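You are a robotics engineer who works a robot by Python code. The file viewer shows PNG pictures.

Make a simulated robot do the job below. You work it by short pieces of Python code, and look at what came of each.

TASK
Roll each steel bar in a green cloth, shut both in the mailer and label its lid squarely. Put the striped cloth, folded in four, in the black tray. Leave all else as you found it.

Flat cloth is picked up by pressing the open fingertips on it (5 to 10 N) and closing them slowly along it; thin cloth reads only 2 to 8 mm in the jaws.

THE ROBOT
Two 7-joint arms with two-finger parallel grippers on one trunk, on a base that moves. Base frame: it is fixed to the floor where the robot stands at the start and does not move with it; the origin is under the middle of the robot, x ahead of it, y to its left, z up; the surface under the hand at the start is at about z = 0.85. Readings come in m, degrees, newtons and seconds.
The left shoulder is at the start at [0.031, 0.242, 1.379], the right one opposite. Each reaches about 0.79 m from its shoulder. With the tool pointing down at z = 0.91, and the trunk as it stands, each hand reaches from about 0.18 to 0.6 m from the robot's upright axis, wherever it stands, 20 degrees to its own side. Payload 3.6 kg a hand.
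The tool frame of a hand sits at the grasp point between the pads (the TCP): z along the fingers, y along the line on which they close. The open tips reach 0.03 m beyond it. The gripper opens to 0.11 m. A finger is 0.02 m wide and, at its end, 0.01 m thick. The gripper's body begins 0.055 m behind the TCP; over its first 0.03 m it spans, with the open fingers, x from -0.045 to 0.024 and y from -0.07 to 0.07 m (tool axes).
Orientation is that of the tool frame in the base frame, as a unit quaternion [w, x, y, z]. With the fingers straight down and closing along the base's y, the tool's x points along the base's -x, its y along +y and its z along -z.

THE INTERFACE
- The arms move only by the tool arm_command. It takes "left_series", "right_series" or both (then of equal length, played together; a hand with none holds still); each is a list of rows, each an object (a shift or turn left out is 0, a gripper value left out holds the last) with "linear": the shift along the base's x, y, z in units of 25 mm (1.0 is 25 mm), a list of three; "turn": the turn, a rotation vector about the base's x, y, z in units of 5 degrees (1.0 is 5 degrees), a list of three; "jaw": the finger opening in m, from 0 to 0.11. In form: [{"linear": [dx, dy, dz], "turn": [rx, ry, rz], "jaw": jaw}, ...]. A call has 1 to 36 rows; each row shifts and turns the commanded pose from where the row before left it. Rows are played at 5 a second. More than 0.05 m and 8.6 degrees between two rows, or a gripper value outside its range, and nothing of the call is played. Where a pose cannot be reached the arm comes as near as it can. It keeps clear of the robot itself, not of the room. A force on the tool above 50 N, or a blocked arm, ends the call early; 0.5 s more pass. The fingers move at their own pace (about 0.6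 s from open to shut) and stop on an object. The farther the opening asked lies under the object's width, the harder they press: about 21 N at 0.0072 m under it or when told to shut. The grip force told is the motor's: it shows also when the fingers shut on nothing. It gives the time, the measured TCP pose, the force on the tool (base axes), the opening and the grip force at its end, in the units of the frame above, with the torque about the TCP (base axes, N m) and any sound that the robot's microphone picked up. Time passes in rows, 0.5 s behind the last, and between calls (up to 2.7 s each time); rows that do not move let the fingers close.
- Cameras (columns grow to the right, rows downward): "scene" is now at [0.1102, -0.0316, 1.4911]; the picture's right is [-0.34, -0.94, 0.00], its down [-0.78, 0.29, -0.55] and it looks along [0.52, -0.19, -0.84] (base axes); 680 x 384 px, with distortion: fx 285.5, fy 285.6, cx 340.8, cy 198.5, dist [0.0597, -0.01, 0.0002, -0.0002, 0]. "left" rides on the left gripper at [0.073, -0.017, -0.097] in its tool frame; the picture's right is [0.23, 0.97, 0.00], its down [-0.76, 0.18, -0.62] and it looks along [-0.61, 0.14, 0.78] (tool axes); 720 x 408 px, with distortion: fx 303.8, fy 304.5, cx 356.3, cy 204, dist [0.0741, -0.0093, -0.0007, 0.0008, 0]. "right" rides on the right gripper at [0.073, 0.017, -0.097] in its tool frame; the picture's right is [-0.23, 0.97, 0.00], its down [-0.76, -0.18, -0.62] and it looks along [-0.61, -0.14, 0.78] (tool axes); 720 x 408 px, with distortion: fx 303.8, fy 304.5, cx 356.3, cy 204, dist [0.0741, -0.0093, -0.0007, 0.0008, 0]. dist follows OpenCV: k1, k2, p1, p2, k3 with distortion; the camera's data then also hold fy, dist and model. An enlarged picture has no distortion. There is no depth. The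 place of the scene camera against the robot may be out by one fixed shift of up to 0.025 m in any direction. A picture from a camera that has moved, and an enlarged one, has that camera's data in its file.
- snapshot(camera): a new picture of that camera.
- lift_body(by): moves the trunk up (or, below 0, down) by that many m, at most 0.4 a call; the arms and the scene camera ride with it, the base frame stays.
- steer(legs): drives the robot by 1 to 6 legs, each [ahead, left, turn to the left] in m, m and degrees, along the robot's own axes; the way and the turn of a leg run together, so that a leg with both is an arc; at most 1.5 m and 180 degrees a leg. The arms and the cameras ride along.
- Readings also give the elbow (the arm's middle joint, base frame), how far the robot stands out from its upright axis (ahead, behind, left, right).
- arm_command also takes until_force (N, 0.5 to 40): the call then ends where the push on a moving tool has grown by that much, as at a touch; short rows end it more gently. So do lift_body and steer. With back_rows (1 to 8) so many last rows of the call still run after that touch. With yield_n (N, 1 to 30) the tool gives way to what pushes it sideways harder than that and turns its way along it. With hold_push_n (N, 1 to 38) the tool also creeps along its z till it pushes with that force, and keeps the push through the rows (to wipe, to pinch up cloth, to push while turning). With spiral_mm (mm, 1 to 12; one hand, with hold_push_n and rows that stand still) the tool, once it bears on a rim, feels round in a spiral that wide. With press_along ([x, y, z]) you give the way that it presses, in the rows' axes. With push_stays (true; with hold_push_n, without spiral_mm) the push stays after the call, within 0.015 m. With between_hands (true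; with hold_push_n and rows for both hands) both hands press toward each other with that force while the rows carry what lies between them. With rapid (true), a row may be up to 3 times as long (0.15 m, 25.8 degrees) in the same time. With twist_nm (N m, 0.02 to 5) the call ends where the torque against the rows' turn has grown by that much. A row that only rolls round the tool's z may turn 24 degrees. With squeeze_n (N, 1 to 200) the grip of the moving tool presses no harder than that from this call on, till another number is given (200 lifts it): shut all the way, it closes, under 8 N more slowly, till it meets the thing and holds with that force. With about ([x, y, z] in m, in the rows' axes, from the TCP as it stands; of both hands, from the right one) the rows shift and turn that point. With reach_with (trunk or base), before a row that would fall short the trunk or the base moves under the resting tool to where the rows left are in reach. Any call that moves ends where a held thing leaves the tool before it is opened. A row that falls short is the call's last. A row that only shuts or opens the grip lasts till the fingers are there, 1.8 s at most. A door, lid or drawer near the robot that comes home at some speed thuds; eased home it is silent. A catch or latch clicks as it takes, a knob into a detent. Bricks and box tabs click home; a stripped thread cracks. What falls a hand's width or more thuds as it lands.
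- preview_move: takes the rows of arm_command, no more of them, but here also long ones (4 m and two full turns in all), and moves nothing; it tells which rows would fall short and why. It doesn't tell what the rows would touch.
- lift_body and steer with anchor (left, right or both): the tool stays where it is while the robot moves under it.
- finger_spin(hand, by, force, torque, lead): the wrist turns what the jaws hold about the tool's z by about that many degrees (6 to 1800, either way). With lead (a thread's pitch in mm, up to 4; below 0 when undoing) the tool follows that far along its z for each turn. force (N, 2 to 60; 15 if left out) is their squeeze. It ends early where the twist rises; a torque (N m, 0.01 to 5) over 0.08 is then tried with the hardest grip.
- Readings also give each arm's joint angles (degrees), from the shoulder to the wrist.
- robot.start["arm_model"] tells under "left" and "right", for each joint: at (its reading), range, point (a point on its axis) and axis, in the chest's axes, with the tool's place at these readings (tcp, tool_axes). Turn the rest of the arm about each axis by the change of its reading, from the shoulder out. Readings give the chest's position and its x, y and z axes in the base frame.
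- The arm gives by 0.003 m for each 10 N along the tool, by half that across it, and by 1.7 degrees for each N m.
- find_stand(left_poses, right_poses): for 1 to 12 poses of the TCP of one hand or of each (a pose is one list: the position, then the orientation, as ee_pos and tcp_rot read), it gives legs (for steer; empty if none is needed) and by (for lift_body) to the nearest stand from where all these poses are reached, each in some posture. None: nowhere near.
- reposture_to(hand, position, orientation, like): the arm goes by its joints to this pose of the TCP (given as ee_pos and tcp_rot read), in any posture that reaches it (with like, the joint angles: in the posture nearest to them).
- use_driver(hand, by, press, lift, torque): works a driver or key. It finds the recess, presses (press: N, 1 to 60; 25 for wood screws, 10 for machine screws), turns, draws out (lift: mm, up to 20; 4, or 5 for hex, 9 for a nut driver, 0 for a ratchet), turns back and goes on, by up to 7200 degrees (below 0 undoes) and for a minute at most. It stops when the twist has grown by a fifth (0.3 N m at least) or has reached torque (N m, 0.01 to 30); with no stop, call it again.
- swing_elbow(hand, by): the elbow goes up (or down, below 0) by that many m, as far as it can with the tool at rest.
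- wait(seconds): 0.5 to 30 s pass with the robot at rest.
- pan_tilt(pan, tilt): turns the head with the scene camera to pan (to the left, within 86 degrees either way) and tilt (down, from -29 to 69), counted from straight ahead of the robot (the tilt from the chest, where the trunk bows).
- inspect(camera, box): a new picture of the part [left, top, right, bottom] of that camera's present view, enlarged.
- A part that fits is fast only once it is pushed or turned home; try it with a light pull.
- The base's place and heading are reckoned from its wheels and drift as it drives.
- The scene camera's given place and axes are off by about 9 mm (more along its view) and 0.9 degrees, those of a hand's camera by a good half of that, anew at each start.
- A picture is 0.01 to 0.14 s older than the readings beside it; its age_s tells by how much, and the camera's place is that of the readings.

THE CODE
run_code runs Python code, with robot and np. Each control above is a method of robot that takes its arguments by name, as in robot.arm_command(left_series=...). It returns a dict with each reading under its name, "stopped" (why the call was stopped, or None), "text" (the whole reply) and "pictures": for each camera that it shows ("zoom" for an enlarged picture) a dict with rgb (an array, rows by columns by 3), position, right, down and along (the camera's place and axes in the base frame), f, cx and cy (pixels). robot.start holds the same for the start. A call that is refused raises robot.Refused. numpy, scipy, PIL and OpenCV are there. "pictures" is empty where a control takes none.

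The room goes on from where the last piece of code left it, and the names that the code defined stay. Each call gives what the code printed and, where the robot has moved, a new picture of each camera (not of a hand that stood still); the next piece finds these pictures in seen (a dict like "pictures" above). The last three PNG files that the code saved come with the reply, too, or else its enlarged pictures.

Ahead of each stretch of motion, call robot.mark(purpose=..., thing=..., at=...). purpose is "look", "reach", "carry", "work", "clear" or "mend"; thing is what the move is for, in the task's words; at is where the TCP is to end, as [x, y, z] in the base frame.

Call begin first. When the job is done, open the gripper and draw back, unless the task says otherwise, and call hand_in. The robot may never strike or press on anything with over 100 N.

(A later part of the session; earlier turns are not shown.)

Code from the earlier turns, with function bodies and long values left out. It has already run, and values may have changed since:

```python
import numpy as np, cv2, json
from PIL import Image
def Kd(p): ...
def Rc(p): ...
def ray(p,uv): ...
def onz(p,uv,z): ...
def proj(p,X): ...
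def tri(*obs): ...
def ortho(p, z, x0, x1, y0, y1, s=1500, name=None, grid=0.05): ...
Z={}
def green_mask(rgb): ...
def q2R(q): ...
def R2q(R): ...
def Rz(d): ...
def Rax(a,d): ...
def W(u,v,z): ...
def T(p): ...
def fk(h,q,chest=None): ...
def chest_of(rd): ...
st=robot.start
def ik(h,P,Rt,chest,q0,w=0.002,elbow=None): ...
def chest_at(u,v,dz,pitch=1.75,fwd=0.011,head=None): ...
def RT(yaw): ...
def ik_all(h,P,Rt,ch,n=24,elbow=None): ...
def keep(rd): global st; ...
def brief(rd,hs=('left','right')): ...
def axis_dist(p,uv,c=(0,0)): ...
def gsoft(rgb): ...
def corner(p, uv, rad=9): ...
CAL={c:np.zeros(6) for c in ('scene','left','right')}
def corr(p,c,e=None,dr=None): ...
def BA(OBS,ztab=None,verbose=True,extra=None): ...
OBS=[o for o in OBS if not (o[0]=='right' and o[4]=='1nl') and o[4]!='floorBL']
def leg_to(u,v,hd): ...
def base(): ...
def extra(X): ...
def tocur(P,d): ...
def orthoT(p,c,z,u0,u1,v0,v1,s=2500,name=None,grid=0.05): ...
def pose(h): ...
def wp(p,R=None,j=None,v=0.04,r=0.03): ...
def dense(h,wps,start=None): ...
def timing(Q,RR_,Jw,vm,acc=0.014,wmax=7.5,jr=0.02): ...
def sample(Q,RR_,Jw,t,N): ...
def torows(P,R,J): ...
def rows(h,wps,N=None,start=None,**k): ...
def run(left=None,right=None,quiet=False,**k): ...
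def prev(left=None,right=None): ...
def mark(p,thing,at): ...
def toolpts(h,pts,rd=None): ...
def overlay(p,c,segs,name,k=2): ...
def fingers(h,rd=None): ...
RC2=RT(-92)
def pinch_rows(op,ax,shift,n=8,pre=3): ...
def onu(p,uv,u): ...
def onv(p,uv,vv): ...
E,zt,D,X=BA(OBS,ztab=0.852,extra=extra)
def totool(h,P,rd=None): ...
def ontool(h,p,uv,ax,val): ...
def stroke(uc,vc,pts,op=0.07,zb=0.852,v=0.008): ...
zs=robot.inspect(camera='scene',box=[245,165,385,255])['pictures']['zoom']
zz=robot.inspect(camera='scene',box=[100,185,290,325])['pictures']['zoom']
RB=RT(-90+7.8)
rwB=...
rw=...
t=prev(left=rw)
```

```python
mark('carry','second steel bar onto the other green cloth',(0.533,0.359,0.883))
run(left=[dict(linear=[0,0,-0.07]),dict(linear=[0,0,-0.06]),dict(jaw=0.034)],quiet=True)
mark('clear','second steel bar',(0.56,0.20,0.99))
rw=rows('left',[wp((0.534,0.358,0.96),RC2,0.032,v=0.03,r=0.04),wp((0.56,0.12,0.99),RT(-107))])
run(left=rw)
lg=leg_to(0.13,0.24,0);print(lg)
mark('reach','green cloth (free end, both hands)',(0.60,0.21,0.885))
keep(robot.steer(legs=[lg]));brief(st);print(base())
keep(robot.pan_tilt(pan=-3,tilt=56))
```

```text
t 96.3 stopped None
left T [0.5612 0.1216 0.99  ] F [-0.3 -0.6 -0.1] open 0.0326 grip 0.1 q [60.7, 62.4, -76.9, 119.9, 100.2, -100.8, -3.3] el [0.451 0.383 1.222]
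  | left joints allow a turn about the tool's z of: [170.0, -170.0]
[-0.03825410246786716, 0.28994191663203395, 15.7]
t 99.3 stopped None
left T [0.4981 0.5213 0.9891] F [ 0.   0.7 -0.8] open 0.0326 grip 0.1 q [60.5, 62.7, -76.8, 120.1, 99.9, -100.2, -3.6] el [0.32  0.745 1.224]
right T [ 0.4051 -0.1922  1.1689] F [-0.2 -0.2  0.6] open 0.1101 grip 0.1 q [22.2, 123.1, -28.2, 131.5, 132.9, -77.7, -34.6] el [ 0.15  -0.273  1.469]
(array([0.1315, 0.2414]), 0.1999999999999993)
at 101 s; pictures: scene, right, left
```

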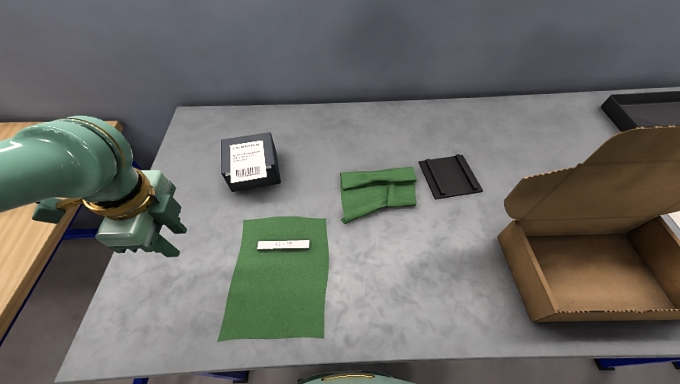

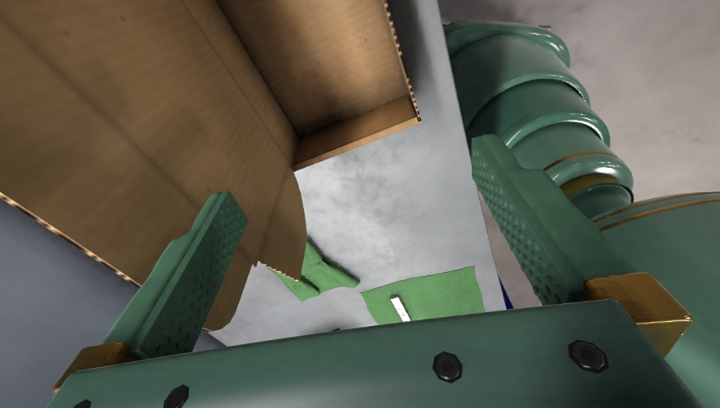

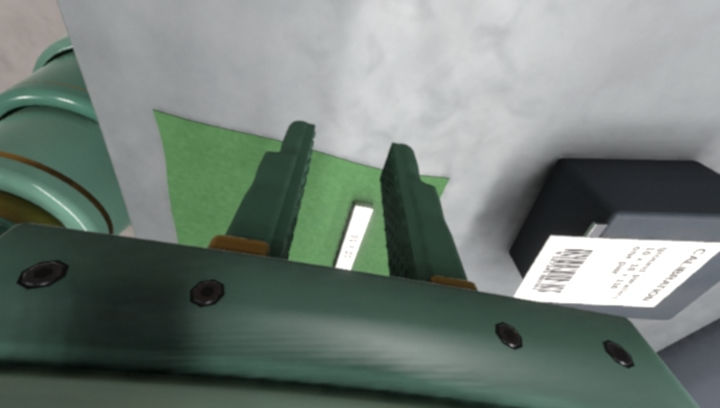

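```python
S4=dict(seen)
Z['lab_l2']=robot.inspect(camera='left',box=[480,140,720,330])['pictures']['zoom']
Z['lab_s2']=robot.inspect(camera='scene',box=[195,128,308,196])['pictures']['zoom']
zb=robot.inspect(camera='scene',box=[322,158,435,228])['pictures']['zoom']
for c,g in {'scene':{'1fl':(244,220),'1fr':(326,219),'1nr':(324,337),'1nl':(218,340)},'left':{'1nl':(153,110),'1fl':(448,177)},'right':{'1nr':(474,266),'1fr':(360,292)}}.items():
    for k_,uv in g.items():
        x=corner(S4[c],uv,7);OBS.append((c,2,S4[c],x,k_,0.5));print(c,k_,x.round(1),proj(corr(S4[c],c),X[k_])[0].round(1))
E,zt,D,X=BA(OBS,ztab=0.852,extra=extra);CAL.update(E)
XC={k:T(tocur(X[k],D[2])) for k in X}
for k_ in XC:
    if not k_.startswith(('bar','2')): print(k_,XC[k_])
```

```text
scene 1fl [243.1 219.7] [239.9 220.5]
scene 1fr [325.4 218.3] [322.7 218.5]
scene 1nr [323.2 337.7] [320.6 337.6]
scene 1nl [216.8 341.2] [213.9 341.9]
left 1nl [152.4 109. ] [148.8 107.3]
left 1fl [448.8 178.3] [447.5 174.6]
right 1nr [473.8 265.4] [473.9 265.8]
right 1fr [360.1 292.4] [361.  292.6]

rms 0.5824670827252466 zt 0.8521278591903111 {1: array([ 0.0003, -0.0039,  0.0116]), 2: array([ 0.0019, -0.0018,  0.0088])}
scene [ 0.26 -0.3   0.33] [-8.6  3.8  0.8]
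left [-0.28  0.18 -0.4 ] [2.2 2.3 6.3]
right [-0.38 -0.49  0.55] [ 4.  -9.8  2.3]
[('scene', '1nl', [-2.3, -0.4])]
1fl [0.602  0.455  0.8523]
1fr [0.5949 0.2667 0.8523]
1nl [0.3556 0.464  0.8513]
1nr [0.3492 0.2752 0.8521]
dustLtop [ 0.5291 -0.0508  1.0611]
labL [0.6518 0.4658 0.927 ]
labR [0.6651 0.3914 0.9267]
lidTL [ 0.5284 -0.1136  1.0906]
wallBLo [ 0.5269 -0.1029  0.9284]
wallFLo [ 0.3621 -0.1008  0.9249]
at 101 s; pictures: 141_zoom.png, 142_zoom.png, 143_zoom.png
```

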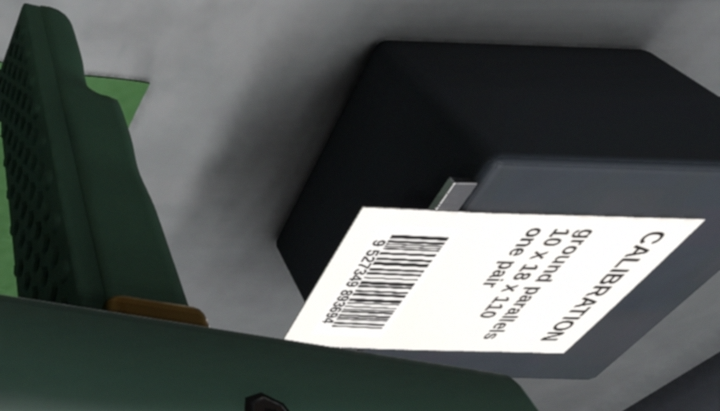

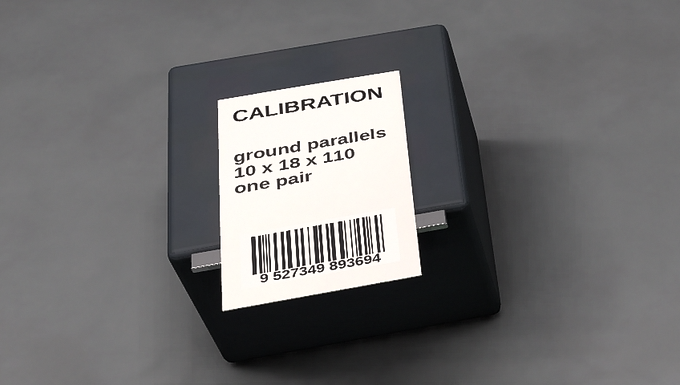

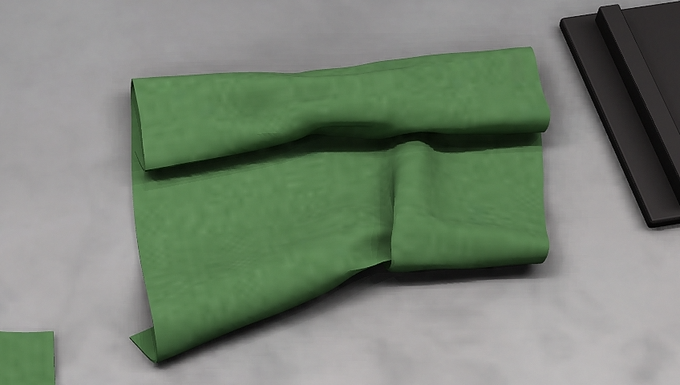

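```python
orthoT(zb,'scene',0.857,0.55,0.76,0.02,0.27,3600,'a.png',0.02)
def rows2(wl,wr,N=None,**k):
    Dl=dense('left',wl);Dr=dense('right',wr);tl=timing(*Dl,**k);tr=timing(*Dr,**k)
    if len(wl)==len(wr):
        tl=tr=np.r_[0,np.cumsum(np.maximum(np.diff(tl),np.diff(tr)))]
    N=N or int(np.ceil(max(tl[-1],tr[-1])))
    return torows(*sample(*Dl[:3],tl,N)),torows(*sample(*Dr[:3],tr,N))
RL2=RT(-90);RR2=RT(90)
for sp in (0.15,0.14,0.13):
    a,b=rows2([wp((0.52,0.35,0.97),RL2,0.032),wp((0.61,0.14+sp/2,0.93)),wp((0.61,0.14+sp/2,0.885),v=0.015)],[wp((0.42,0.03,1.10),RR2,0.05),wp((0.61,0.14-sp/2,0.94),j=0.032),wp((0.61,0.14-sp/2,0.885),v=0.015)])
    prev(a,b)
ch=chest_of(st)
for P in ((0.42,0.03,1.10),(0.52,0.05,1.02),(0.63,0.07,0.885),(0.5,0.07,0.885)):
    q,ep,er,pts=ik('right',W(*P),RR2,ch,st['right_joint angles']);print(q.round(0),round(ep,3),T(pts[3]),T(pts[5]))
```

```text
preview 18 rows: right hand would fall short: row 11, 12, 13, 14, 15, 16, 17, 18 (row 11: joint 1, 2 at its end (1 is at the shoulder); short by 0.013 m and 0.0 degrees; another posture of the arm reaches the last pose; with reach_with the robot looks for a place from which the rows are in reach)
preview 18 rows: right hand would fall short: row 11, 12, 13, 14, 15, 16, 17, 18 (row 11: joint 1, 2 at its end (1 is at the shoulder); short by 0.016 m and 0.0 degrees; another posture of the arm reaches the last pose; with reach_with the robot looks for a place from which the rows are in reach)
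preview 18 rows: right hand would fall short: row 11, 12, 13, 14, 15, 16, 17, 18 (row 11: joint 1, 2 at its end (1 is at the shoulder); short by 0.019 m and 0.0 degrees; another posture of the arm reaches the last pose; with reach_with the robot looks for a place from which the rows are in reach)
[-38. 145.  29. 142. 112. -52.   6.] 0.002 [ 0.3684 -0.1696  1.4916] [0.4235 0.0305 1.2898]
[-64. 145.  42. 118. 107. -59.   1.] 0.004 [ 0.43   -0.1651  1.3924] [0.5176 0.0442 1.2126]
[-64. 145.  27. 108.  99. -28. -19.] 0.125 [ 0.4285 -0.17    1.3872] [ 0.5477 -0.028   1.165 ]
[  38.   37.  -65.  106.   81. -109.    5.] 0.0 [ 0.3366 -0.1677  1.0981] [0.5    0.0701 1.075 ]
at 101 s; pictures: scene, a.png
```

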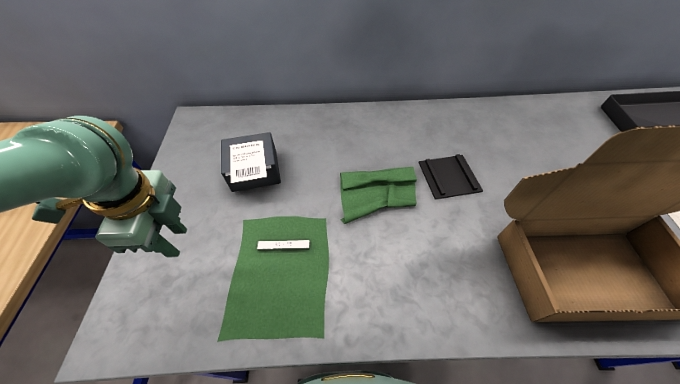

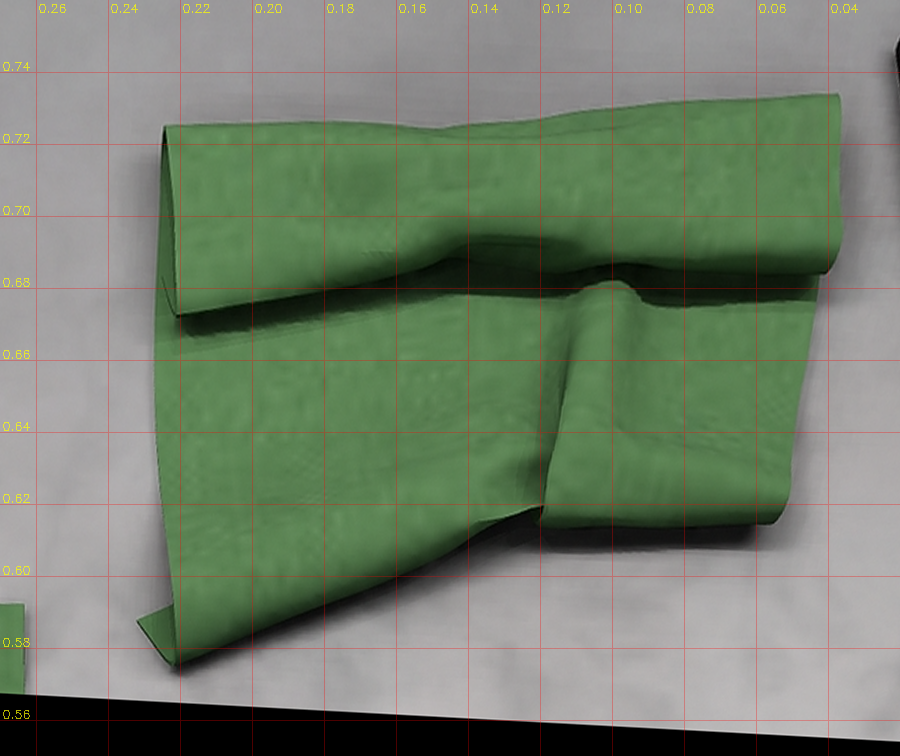

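```python
def seg_pts(a,b,n=12): return np.linspace(a,b,n)
LID=np.vstack([seg_pts([0.529,-0.051,0.99],[0.529,-0.051,1.061]),seg_pts([0.529,-0.051,1.061],[0.528,-0.114,1.091]),seg_pts([0.528,-0.117,1.091],[0.529,-0.125,1.15]),seg_pts([0.529,-0.135,1.16],[0.529,-0.34,1.16],25),seg_pts([0.529,-0.11,0.93],[0.529,-0.051,0.99]),seg_pts([0.36,-0.10,0.927],[0.527,-0.10,0.927])])
def dseg(P,a,b):
    d=b-a;t=np.clip((P-a)@d/(d@d),0,1);return np.linalg.norm(P-a-t[:,None]*d,axis=1).min()
def clear(h,q,ch,obs=LID):
    P,Rt,pts=fk(h,q,ch);O=np.array([W(*o) for o in obs]);tl=lambda x:P+Rt@np.array(x)
    return dict(up=dseg(O,pts[1],pts[3])-0.055,fore=dseg(O,pts[3],pts[5])-0.045,wrist=dseg(O,pts[5],tl([0,0,-0.07]))-0.05,body=dseg(O,tl([-0.01,-0.04,-0.075]),tl([-0.01,0.04,-0.075]))-0.04,cam=dseg(O,tl([0,0,-0.11]),tl([0.085,0.017*(1 if h=='right' else -1),-0.11]))-0.025,fing=dseg(O,tl([0,0,0.03]),tl([0,0,-0.05]))-0.035)
PR=(0.47,0.10,1.0)
qR,ep,er,pts=ik('right',W(*PR),RR2,ch,[70,45,-95,120,100,-85,20],elbow=W(0.42,-0.15,1.32));print(qR.round(0),ep,T(pts[3]))
q0=np.array(st['right_joint angles'])
for a in np.linspace(0,1,9):
    q=q0+(qR-q0)*a;P,Rt,pts=fk('right',q,ch);c=clear('right',q,ch);print(T(P),Rt[:,2].round(2),T(pts[3]),min(c,key=c.get),round(min(c.values()),3))
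for P in ((0.54,0.10,0.96),(0.625,0.068,0.885),(0.5,0.1,0.885),(0.645,0.1,0.89)):
    q,ep,er,pts=ik('right',W(*P),RR2,ch,qR);c=clear('right',q,ch);print(q.round(0),round(ep,3),T(pts[3]),{k:round(v,3) for k,v in c.items()})
```

```text
[  97.   35. -119.  124.   99.  -79.   23.] 1.6378301544299922e-07 [ 0.4451 -0.1616  1.3112]
[ 0.4043 -0.1906  1.1699] [-0. -0. -1.] [ 0.1488 -0.2718  1.4686] body 0.079
[ 0.409  -0.1754  1.129 ] [ 0.08  0.12 -0.99] [ 0.1483 -0.299   1.4091] body 0.051
[ 0.4208 -0.1405  1.0906] [ 0.12  0.24 -0.96] [ 0.1672 -0.3134  1.3515] body 0.029
[ 0.4353 -0.0912  1.0601] [ 0.13  0.33 -0.94] [ 0.2032 -0.3149  1.3029] body 0.012
[ 0.4476 -0.0352  1.0389] [ 0.11  0.38 -0.92] [ 0.2516 -0.3039  1.2689] body 0.008
[0.4547 0.019  1.0252] [ 0.06  0.38 -0.92] [ 0.3065 -0.2815  1.2528] body 0.018
[0.4574 0.0632 1.0152] [ 0.01  0.32 -0.95] [ 0.361  -0.2491  1.2558] body 0.061
[0.4603 0.0912 1.0065] [-0.02  0.19 -0.98] [ 0.409  -0.2085  1.2764] cam 0.077
[0.47 0.1  1.  ] [-0. -0. -1.] [ 0.4451 -0.1616  1.3112] cam 0.087
[  90.   31. -116.  105.  100.  -75.    8.] 0.0 [ 0.4539 -0.1428  1.2819] {'up': np.float64(0.088), 'fore': np.float64(0.071), 'wrist': np.float64(0.101), 'body': np.float64(0.121), 'cam': np.float64(0.042), 'fing': np.float64(0.116)}
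[  79.   26. -112.   75.  103.  -70.  -17.] 0.0 [ 0.4559 -0.1127  1.225 ] {'up': np.float64(0.045), 'fore': np.float64(0.03), 'wrist': np.float64(0.103), 'body': np.float64(0.104), 'cam': np.float64(0.061), 'fing': np.float64(0.127)}
[  81.   30. -121.  104.   86.  -69.   13.] 0.0 [ 0.4489 -0.1354  1.2354] {'up': np.float64(0.055), 'fore': np.float64(0.049), 'wrist': np.float64(0.104), 'body': np.float64(0.124), 'cam': np.float64(0.055), 'fing': np.float64(0.128)}
[  78.   19. -110.   67.  106.  -72.  -18.] 0.0 [ 0.4652 -0.0788  1.2195] {'up': np.float64(0.049), 'fore': np.float64(0.05), 'wrist': np.float64(0.14), 'body': np.float64(0.14), 'cam': np.float64(0.094), 'fing': np.float64(0.162)}
at 101 s; pictures: none, as the robot has not moved
```

```python
PR=(0.42,0.10,1.07)
qR,ep,er,pts=ik('right',W(*PR),RR2,ch,[90,45,-100,130,110,-95,25],elbow=W(0.38,-0.19,1.33));print(qR.round(0),ep,T(pts[3]))
mn=1
for a in np.linspace(0,1,11):
    q=q0+(qR-q0)*a;c=clear('right',q,ch);mn=min(mn,min(c.values()))
print(mn)
if mn>0.03 and ep<0.002:
    mark('reach','green cloth (free end, right hand)',PR)
    keep(robot.reposture_to(hand='right',position=W(*PR).tolist(),orientation=R2q(RR2),like=qR.tolist()));brief(st)
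    wl=[wp((0.53,0.36,0.97),RL2,0.03),wp((0.58,0.235,0.945)),wp((0.592,0.208,0.92),r=0.015),wp((0.592,0.208,0.90),v=0.015)]
    wr=[wp((0.50,0.115,0.99),RR2,0.06),wp((0.60,0.09,0.945),j=0.03),wp((0.623,0.068,0.92),r=0.015),wp((0.623,0.068,0.90),v=0.015)]
    a,b=rows2(wl,wr);prev(a,b)
```

```text
[  98.   40. -106.  138.  110.  -94.   36.] 1.1682675683359913e-06 [ 0.4313 -0.1827  1.3212]
0.031176010954151658
t 103.5 stopped None
left T [0.4981 0.5218 0.989 ] F [-0.3  0.3 -0.3] open 0.0326 grip 0.0 q [60.6, 62.7, -76.7, 120.2, 100.0, -100.4, -3.5] el [0.319 0.745 1.224]
right T [0.4203 0.1002 1.0689] F [ 0.1  0.3 -0.9] open 0.1101 grip 0.0 q [98.2, 40.1, -106.7, 138.2, 109.9, -93.6, 36.8] el [ 0.431 -0.183  1.322]
preview 12 rows: every row is in reach
at 103 s; pictures: scene, right
```

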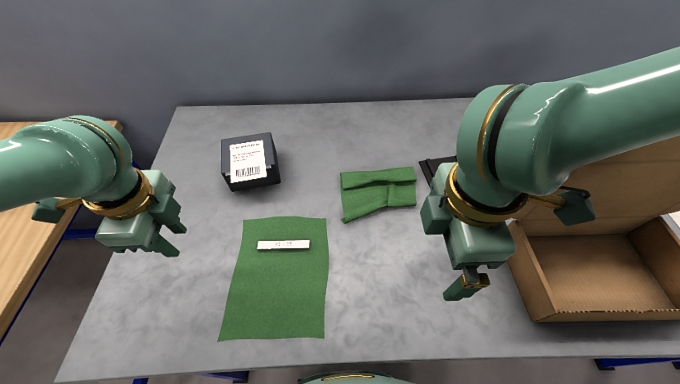

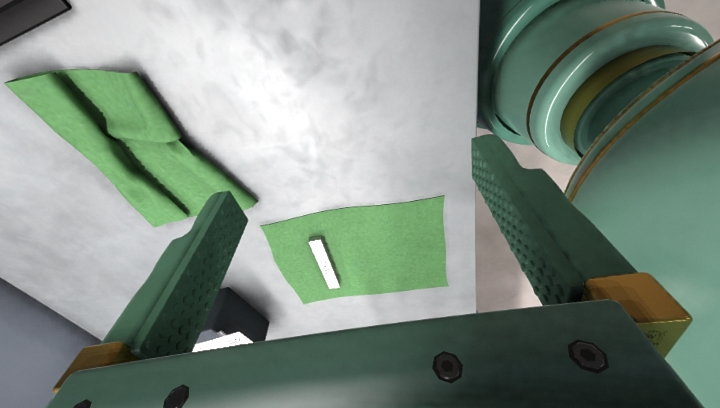

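```python
S5=dict(seen)
zz=robot.inspect(camera='scene',box=[405,140,605,310])['pictures']['zoom']
def boxl(h,x,y,z):
    c=[(a,b,d) for a in x for b in y for d in z];E_=[(i,j) for i in range(8) for j in range(i) if bin(i^j).count('1')==1]
    return [toolpts(h,[c[i],c[j]]) for i,j in E_]
overlay(zz,'scene',boxl('right',(-0.06,-0.03),(-0.02,0.02),(-0.115,-0.075))+boxl('right',(-0.024,0.024),(-0.057,0.057),(-0.055,-0.10))+boxl('right',(0.07,0.10),(0.005,0.03),(-0.095,-0.125))+fingers('right'),'a.png',1.6)
z2=robot.inspect(camera='right',box=[0,50,280,240])['pictures']['zoom']
Image.fromarray(z2['rgb']).resize((1200,815),Image.LANCZOS).save('b.png')
```

```text
at 103 s; pictures: a.png, b.png
```

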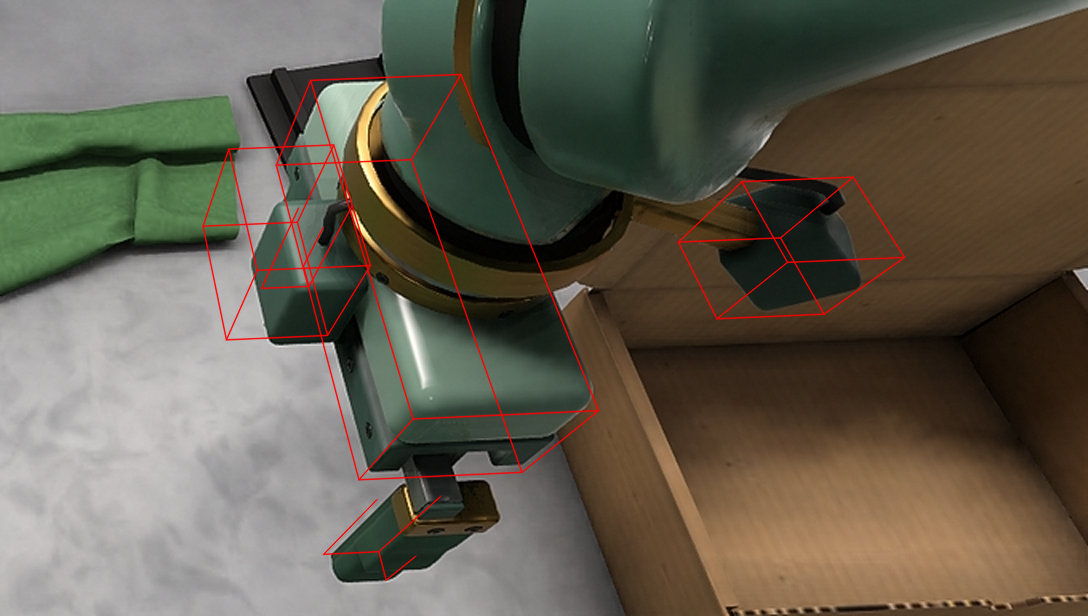

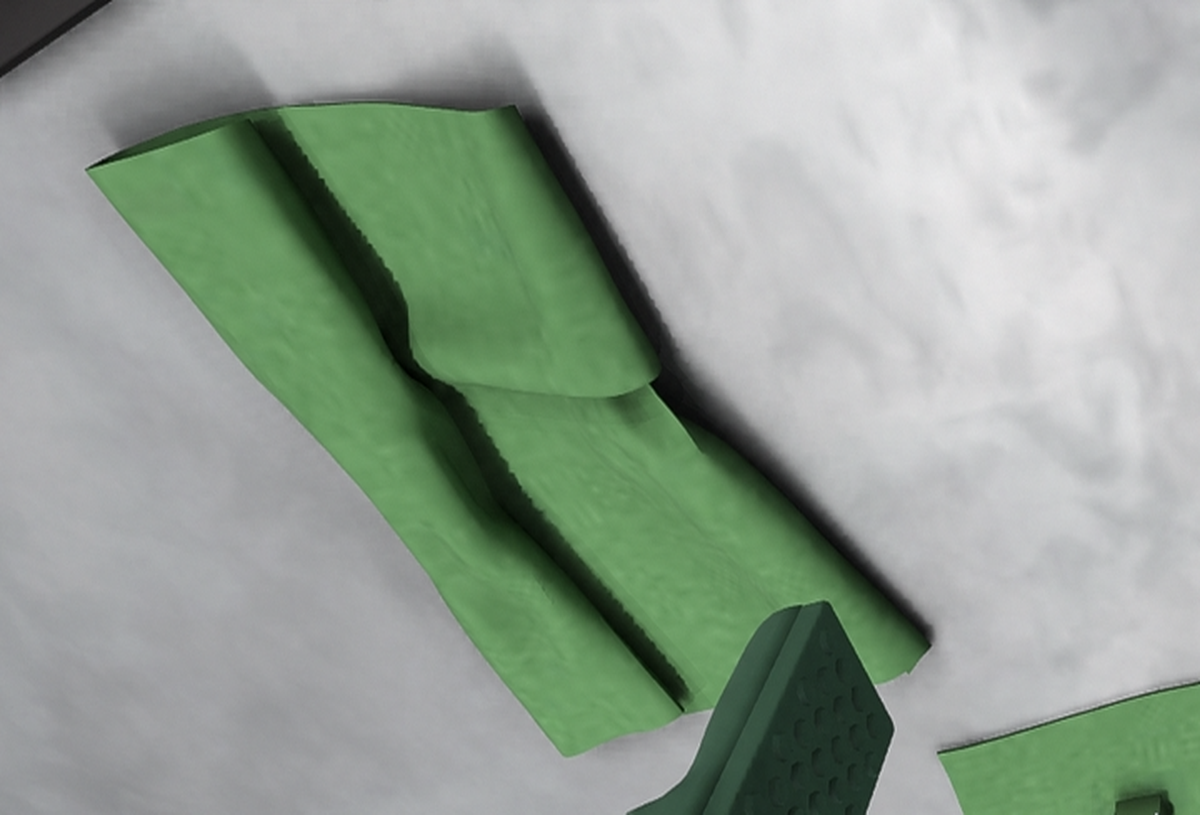

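```python
mark('reach','green cloth (free end, both hands)',(0.592,0.208,0.882))
run(a,b)
print({k:round(v,3) for k,v in clear('right',st['right_joint angles'],chest_of(st)).items()})
for h in ('left','right'):
    o=st[h+'_opening']/2;p,R_=pose(h)
    segs=[np.array([W(p[0]+du,p[1]+dv,0.855) for du,dv in ((sg*o,-0.01),(sg*o,0.01),(sg*(o+0.01),0.01),(sg*(o+0.01),-0.01),(sg*o,-0.01))]) for sg in (1,-1)]
    overlay(seen[h],h,segs,h+'.png',1.5)
```

```text
t 106.4 stopped None
left T [0.5931 0.2066 0.9018] F [-0.2 -0.1 -0.7] open 0.0299 grip 0.0 q [62.4, -0.8, -83.8, 62.1, 89.0, -97.7, 3.3] el [0.443 0.447 1.152]
right T [0.624  0.0667 0.901 ] F [-0.2 -0.4  0.8] open 0.0299 grip 0.0 q [74.1, 28.6, -100.9, 77.6, 99.7, -79.8, -14.2] el [ 0.444 -0.129  1.208]
  | left joints allow a turn about the tool's z of: [170.0, -170.0]
  | right joints allow a turn about the tool's z of: [190.0, -160.0]
{'up': np.float64(0.042), 'fore': np.float64(0.022), 'wrist': np.float64(0.101), 'body': np.float64(0.1), 'cam': np.float64(0.06), 'fing': np.float64(0.121)}
at 106 s; pictures: scene, right, left, left.png, right.png
```

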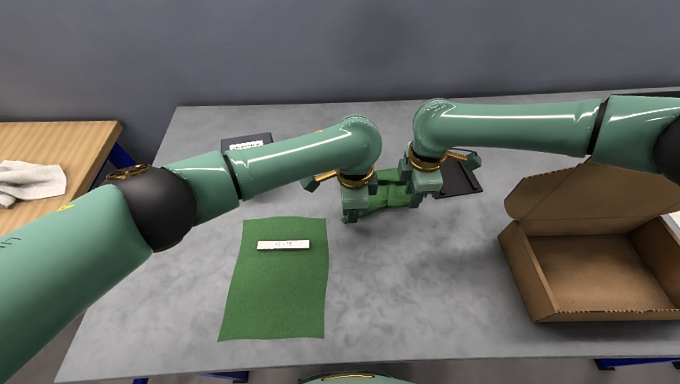

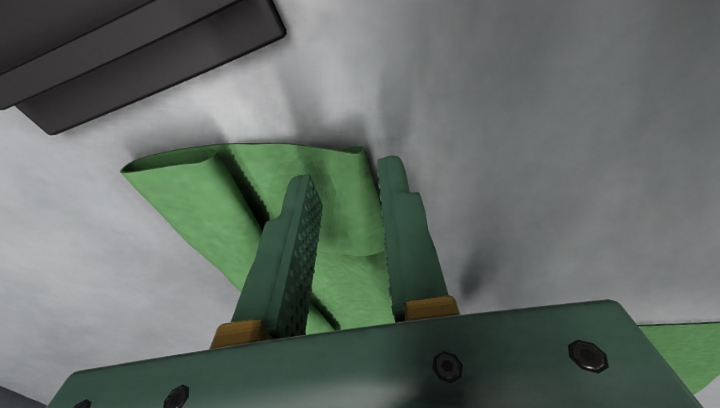

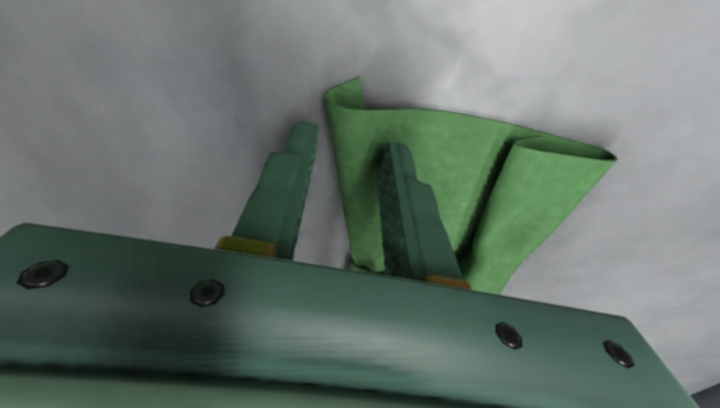

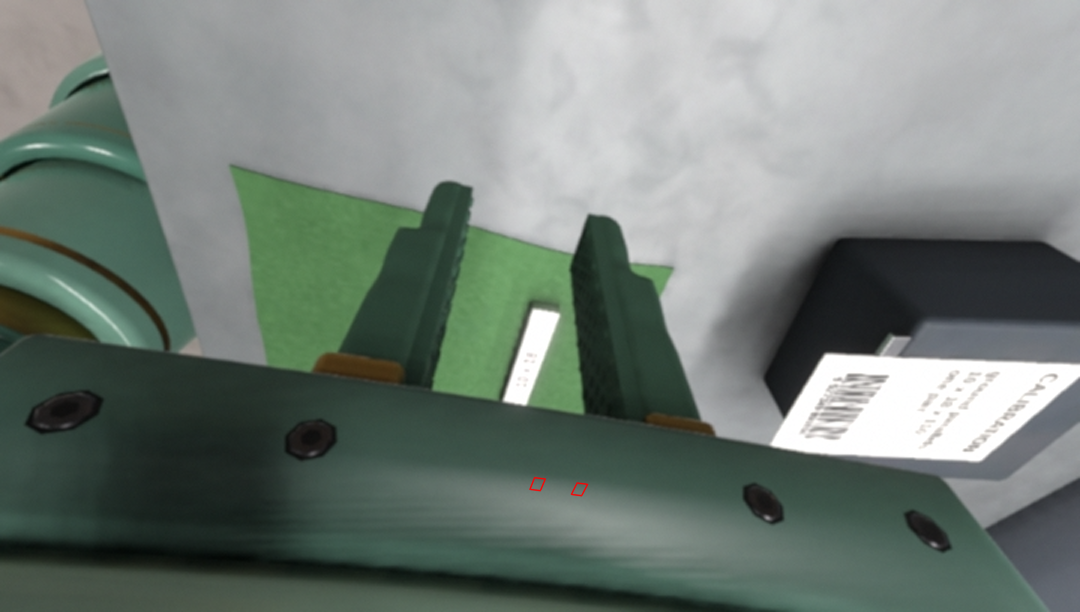

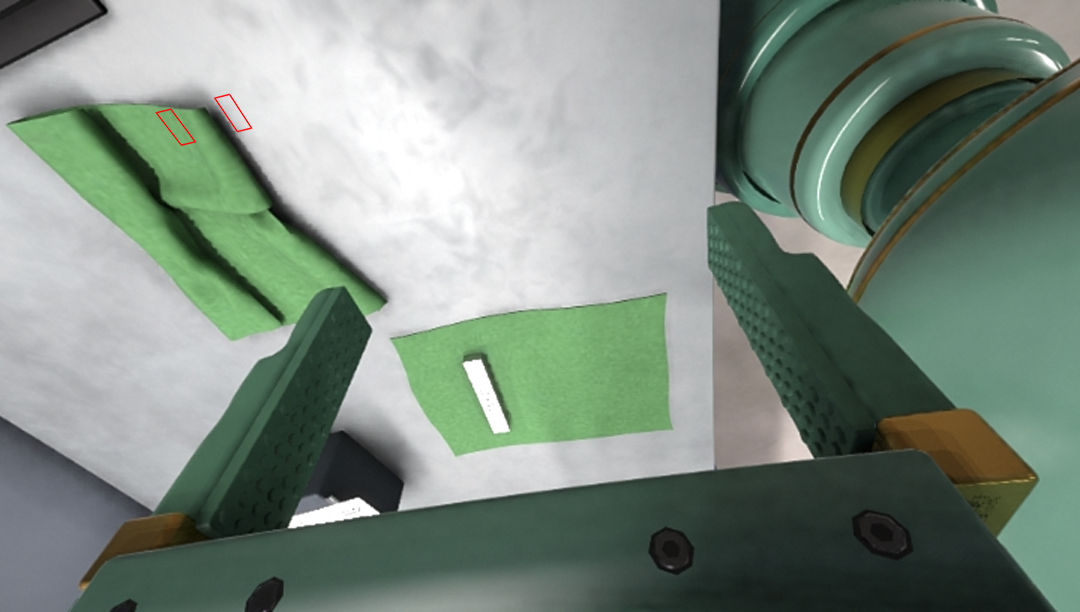

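```python
mark('work','green cloth (pinch both corners of the free end)',(0.608,0.208,0.8825))
a,b=rows2([wp((0.594,0.207,0.8825),RL2,0.03,v=0.012),wp((0.608,0.207,0.8822),j=0.0,v=0.003,r=0)],[wp((0.624,0.067,0.8825),RR2,0.03,v=0.012,r=0),wp((0.638,0.067,0.8822),j=0.0,v=0.003,r=0)],jr=0.006)
def lin(h,d,n,j0=None,j1=None):
    return [dict(linear=(W(*d)/n/0.025).tolist(),**({} if j0 is None else {'jaw':float(j0+(j1-j0)*(i+1)/n)})) for i in range(n)]
a=rows('left',[wp((0.594,0.207,0.8825),RL2,0.03,v=0.012)],N=3)+lin('left',(0.014,0,0),5,0.03,0.0)+[dict(jaw=0.0)]*2
b=rows('right',[wp((0.624,0.067,0.8825),RR2,0.03,v=0.012)],N=3)+lin('right',(0.014,0,0),5,0.03,0.0)+[dict(jaw=0.0)]*2
run(a,b);
```

```text
t 108.4 stopped None
left T [0.6087 0.2073 0.8831] F [-0.2  0.   1.8] open 0.0079 grip 8.9 q [61.3, -3.8, -82.8, 53.0, 86.7, -93.2, -4.3] el [0.439 0.432 1.145]
right T [0.6364 0.0677 0.8832] F [-0.7  0.7  2.1] open 0.0028 grip 20.8 q [71.9, 25.6, -99.9, 70.8, 98.8, -78.0, -17.9] el [ 0.446 -0.116  1.196]
  | left joints allow a turn about the tool's z of: [160.0, -180.0]
  | right joints allow a turn about the tool's z of: [190.0, -150.0]
at 108 s; pictures: scene, right, left
```

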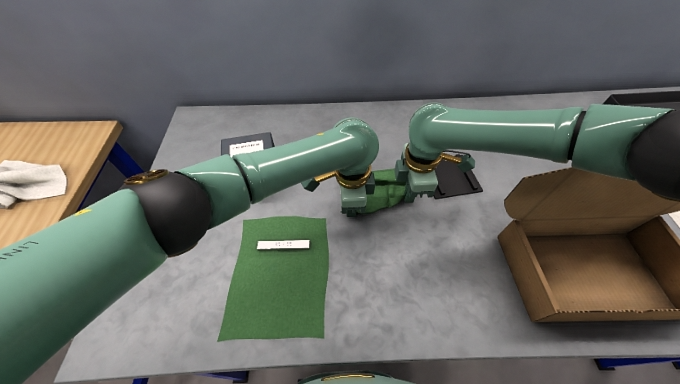

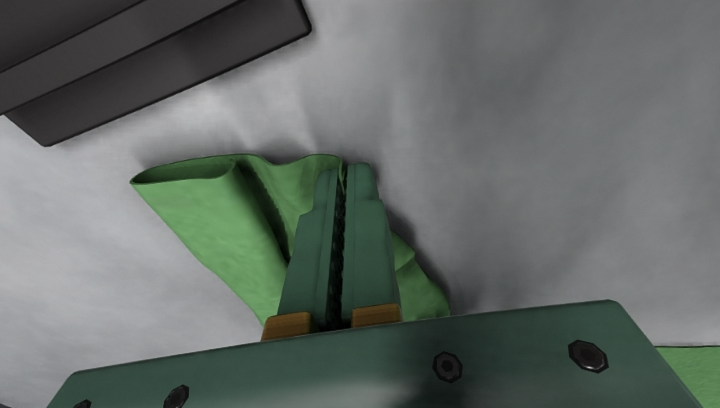

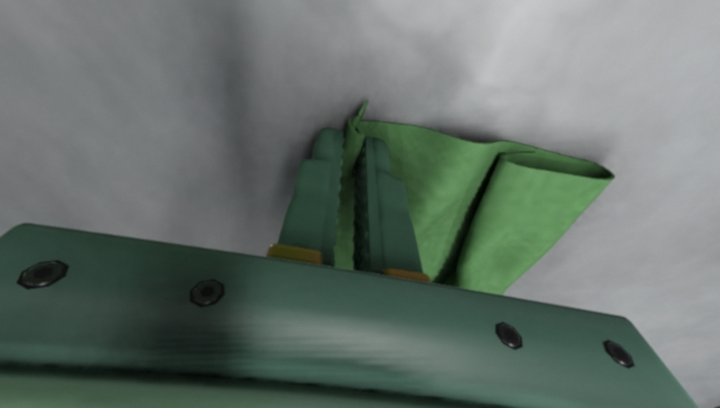

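```python
mark('work','green cloth (draw it nearer, then fold the free end over the bar)',(0.47,0.237,0.895))
def both(offs,vs=None,js=(None,None),**k):
    pl,_=pose('left');pr,_=pose('right');vs=vs or [0.025]*len(offs)
    return rows2([wp(pl+o,RL2,js[0],v=v,r=0.02) for o,v in zip(offs,vs)],[wp(pr+o,RR2,js[1],v=v,r=0.02) for o,v in zip(offs,vs)],**k)
a,b=both([(-0.008,0.004,0.011),(-0.055,0.03,0.012),(-0.145,0.03,0.014)],[0.01,0.02,0.022])
t=prev(a,b)
if 'every row' in t:
    run(a,b);zb=robot.inspect(camera='scene',box=[290,195,440,295])['pictures']['zoom']
```

```text
preview 9 rows: every row is in reach
t 110.6 stopped None
left T [0.4619 0.2379 0.8954] F [-0.1 -0.5  0. ] open 0.0078 grip 8.3 q [56.8, 13.3, -91.6, 98.6, 85.6, -103.5, 29.5] el [0.422 0.522 1.124]
right T [0.4927 0.0991 0.8957] F [ 0.4 -0.2  0.3] open 0.0028 grip 21.4 q [72.7, 34.9, -108.2, 108.2, 85.5, -80.3, 14.6] el [ 0.43  -0.16   1.202]
  | left joints allow a turn about the tool's z of: [200.0, -140.0]
  | right joints allow a turn about the tool's z of: [150.0, -180.0]
at 111 s; pictures: scene, right, left, 159_zoom.png
```

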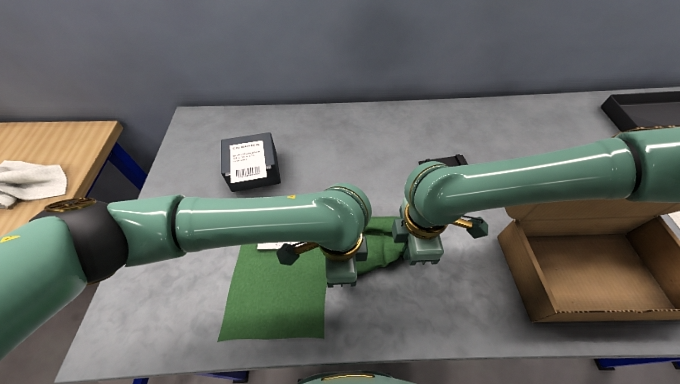

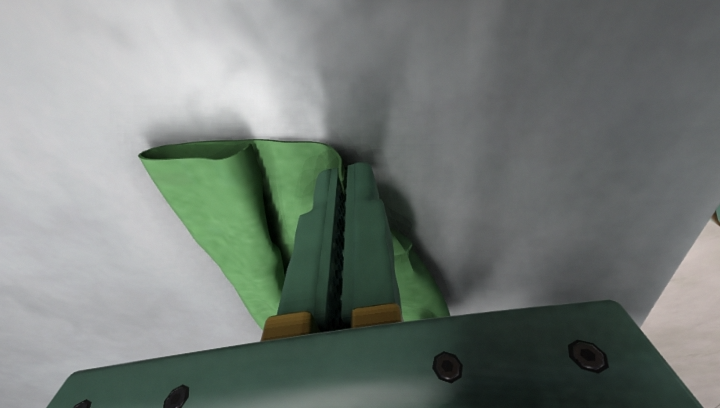

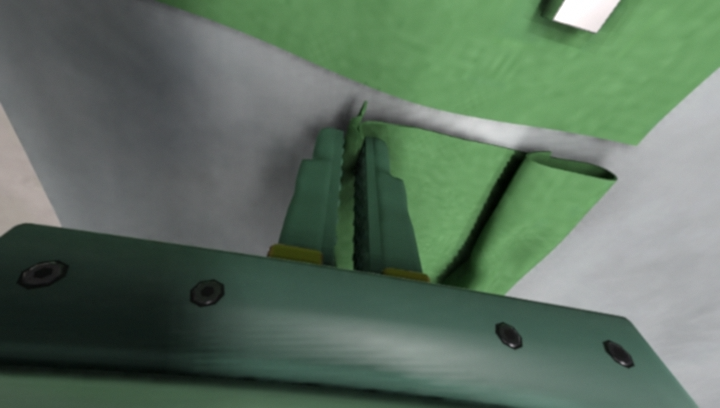

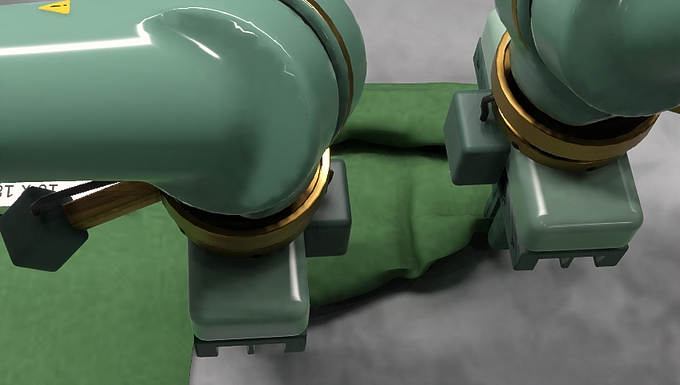

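```python
def at(c,uv,z,p=None): return T(onz(corr(p or st['pictures'][c],c),uv,z))
print('L',at('left',(528,157),0.858),at('left',(616,178),0.86),at('left',(470,262),0.858))
print('R',at('right',(254,147),0.858),at('right',(139,155),0.86),at('right',(283,270),0.858))
print('S',[at('scene',uv,z,zb) for uv,z in (((350,146),0.856),((400,147),0.856),((440,146),0.856),((400,84),0.864),((465,84),0.864))])
```

```text
Traceback (most recent call last):
  File "code58", line 3, in <module>
    print('L',at('left',(528,157),0.858),at('left',(616,178),0.86),at('left',(470,262),0.858))
              ~~^^^^^^^^^^^^^^^^^^^^^^^^
  File "code58", line 2, in at
    def at(c,uv,z,p=None): return T(onz(corr(p or st['pictures'][c],c),uv,z))
                                                  ~~~~~~~~~~~~~~^^^
KeyError: 'left'
at 111 s; pictures: none, as the robot has not moved
```

```python
def at(c,uv,z,p=None): return T(onz(corr(p or seen[c],c),uv,z))
def snap(c): return robot.snapshot(camera=c)['pictures'][c]
print('L',at('left',(528,157),0.858),at('left',(616,178),0.86),at('left',(470,262),0.858))
print('R',at('right',(254,147),0.858),at('right',(139,155),0.86),at('right',(283,270),0.858))
print('S',[at('scene',uv,z,zb) for uv,z in (((350,146),0.856),((400,147),0.856),((440,146),0.856),((400,84),0.864),((465,84),0.864))])
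```

```text
L [0.5483 0.2517 0.858 ] [0.5938 0.2513 0.86  ] [0.5574 0.1742 0.858 ]
R [0.5323 0.0761 0.858 ] [0.5833 0.0671 0.86  ] [0.5543 0.1628 0.858 ]
S [array([0.5511, 0.1733, 0.856 ]), array([0.549, 0.145, 0.856]), array([0.5484, 0.1222, 0.856 ]), array([0.5857, 0.1412, 0.864 ]), array([0.5836, 0.1035, 0.864 ])]
at 111 s; pictures: none, as the robot has not moved
```

```python
mark('work','green cloth (fold the free end over the bar)',(0.633,0.238,0.903))
wl=[wp((u,0.238,z+0.03),RL2,0.0,v=0.018,r=0.03) for u,z in ((0.486,0.915),(0.555,0.949),(0.611,0.925),(0.634,0.872))]
wr=[wp((u,0.099,z+0.03),RR2,0.0,v=0.018,r=0.03) for u,z in ((0.511,0.895),(0.555,0.918),(0.591,0.901),(0.604,0.872))]
a,b=rows2(wl,wr);t=prev(a,b)
if 'every row' in t:
    run(a,b);zb=robot.inspect(camera='scene',box=[300,170,440,270])['pictures']['zoom']
    print({k:round(v,3) for k,v in clear('right',st['right_joint angles'],chest_of(st)).items()})
```

```text
preview 15 rows: every row is in reach
t 114.2 stopped None
left T [0.6331 0.2362 0.9018] F [-0.1  1.5  0.7] open 0.008 grip 8.6 q [63.1, -0.9, -79.7, 52.8, 88.5, -96.1, -7.4] el [0.448 0.445 1.16 ]
right T [0.6028 0.0994 0.9037] F [-0.2  0.   0. ] open 0.0028 grip 21.5 q [74.2, 26.6, -101.9, 82.4, 97.4, -80.4, -6.3] el [ 0.45  -0.119  1.207]
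  | left joints allow a turn about the tool's z of: [160.0, -180.0]
  | right joints allow a turn about the tool's z of: [180.0, -160.0]
{'up': np.float64(0.04), 'fore': np.float64(0.034), 'wrist': np.float64(0.117), 'body': np.float64(0.124), 'cam': np.float64(0.061), 'fing': np.float64(0.136)}
at 114 s; pictures: scene, right, left, 163_zoom.png
```

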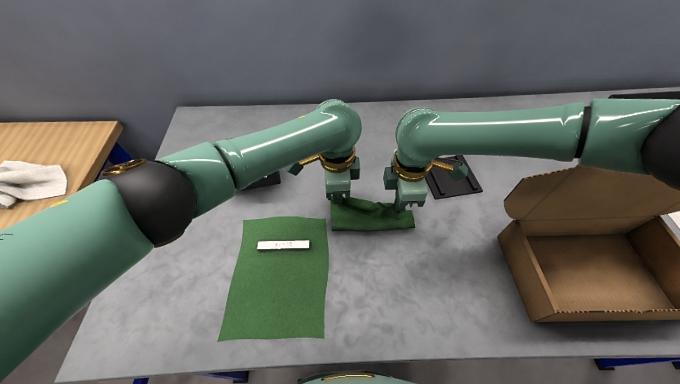

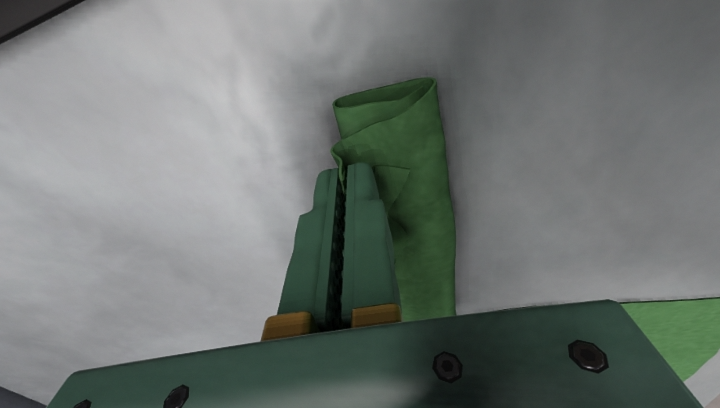

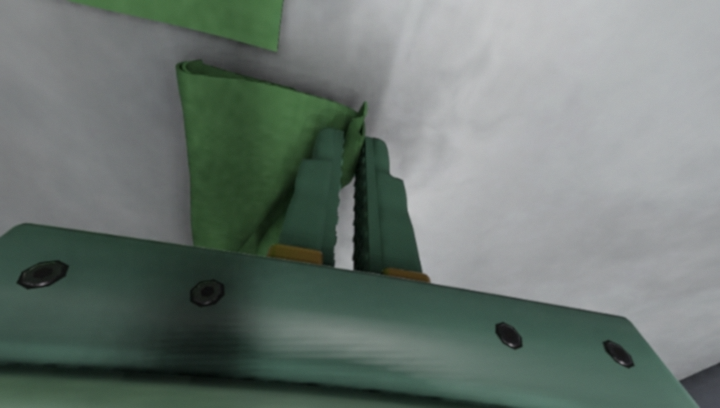

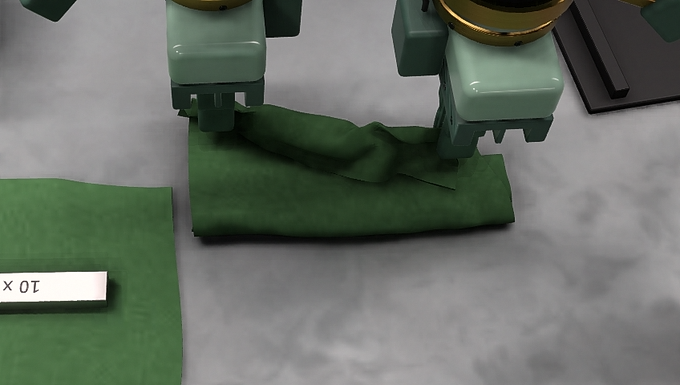

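```python
mark('work','green cloth (draw the fold snug)',(0.645,0.238,0.89))
a,b=rows2([wp((0.646,0.239,0.891),RL2,0.0,v=0.006)],[wp((0.617,0.082,0.893),RR2,0.0,v=0.006)])
run(a,b);zb=robot.inspect(camera='scene',box=[300,170,440,270])['pictures']['zoom']
print({k:round(v,3) for k,v in clear('right',st['right_joint angles'],chest_of(st)).items()})
```

```text
t 115.6 stopped None
left T [0.6464 0.2403 0.8896] F [-0.6 -2.3 -0.3] open 0.0078 grip 8.7 q [62.9, -3.1, -78.9, 45.7, 86.8, -92.0, -13.6] el [0.446 0.437 1.156]
right T [0.6178 0.083  0.8914] F [ 0.7  2.2 -0.6] open 0.0028 grip 21.0 q [72.7, 26.8, -100.8, 77.2, 97.7, -78.9, -12.5] el [ 0.447 -0.117  1.202]
  | left joints allow a turn about the tool's z of: [150.0, -180.0]
  | right joints allow a turn about the tool's z of: [200.0, -160.0]
{'up': np.float64(0.039), 'fore': np.float64(0.027), 'wrist': np.float64(0.109), 'body': np.float64(0.111), 'cam': np.float64(0.061), 'fing': np.float64(0.131)}
at 116 s; pictures: scene, right, left, 166_zoom.png
```

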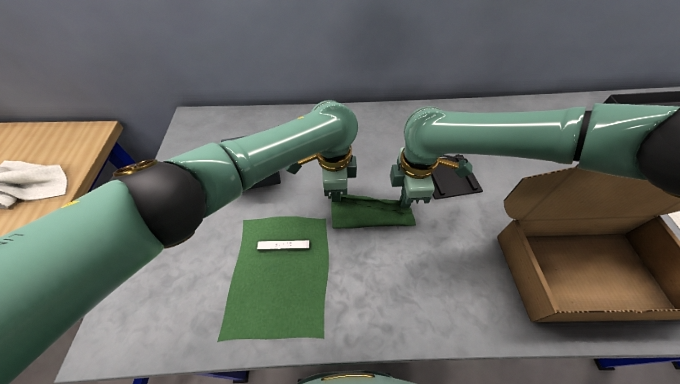

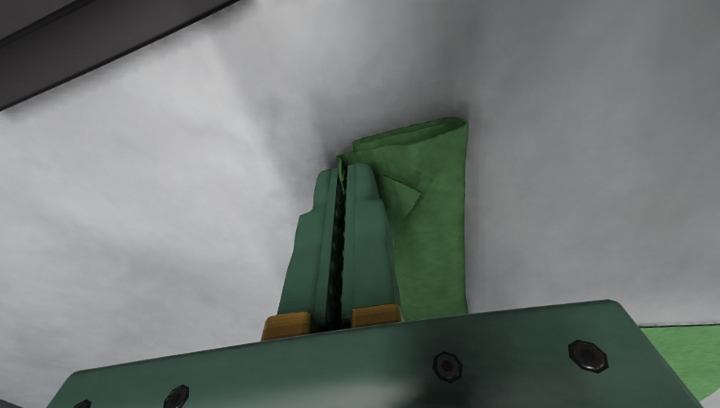

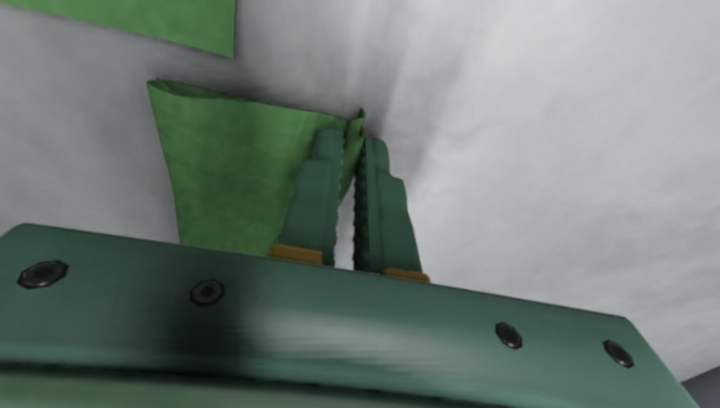

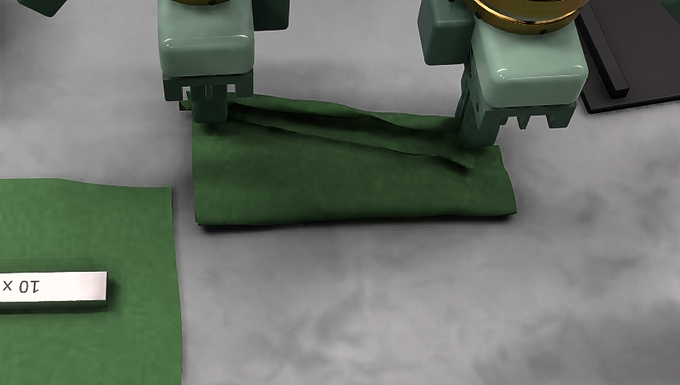

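```python
mark('clear','green cloth',(0.62,0.30,0.95))
a=lin('left',(0.008,0,-0.002),2,0.008,0.03)+lin('left',(0.010,0,0),3,0.03,0.03)
b=lin('right',(0.008,0,-0.003),2,0.003,0.03)+lin('right',(0.026,0.003,-0.001),3,0.03,0.03)
run(a,b,quiet=True)
a,b=rows2([wp((0.655,0.245,0.935),RL2,0.03,v=0.025,r=0.02),wp((0.585,0.33,0.96))],[wp((0.645,0.095,0.935),RR2,0.04,v=0.025,r=0.02),wp((0.574,0.16,0.935),j=0.06)])
mark('reach','rolled steel bar',(0.574,0.16,0.887))
run(a,b);zb=robot.inspect(camera='scene',box=[300,170,440,270])['pictures']['zoom']
```

```text
t 119.2 stopped None
left T [0.5844 0.3291 0.9609] F [-0.6  0.2  0.1] open 0.0301 grip 0.0 q [63.7, 23.3, -78.3, 90.4, 97.9, -108.5, 9.1] el [0.438 0.576 1.169]
right T [0.5767 0.1592 0.9351] F [-0.2 -0.5  0.3] open 0.0605 grip 0.1 q [78.4, 20.6, -103.8, 87.9, 100.5, -84.5, 5.9] el [ 0.467 -0.086  1.224]
  | left joints allow a turn about the tool's z of: [180.0, -160.0]
  | right joints allow a turn about the tool's z of: [170.0, -180.0]
at 119 s; pictures: scene, right, left, 170_zoom.png
```

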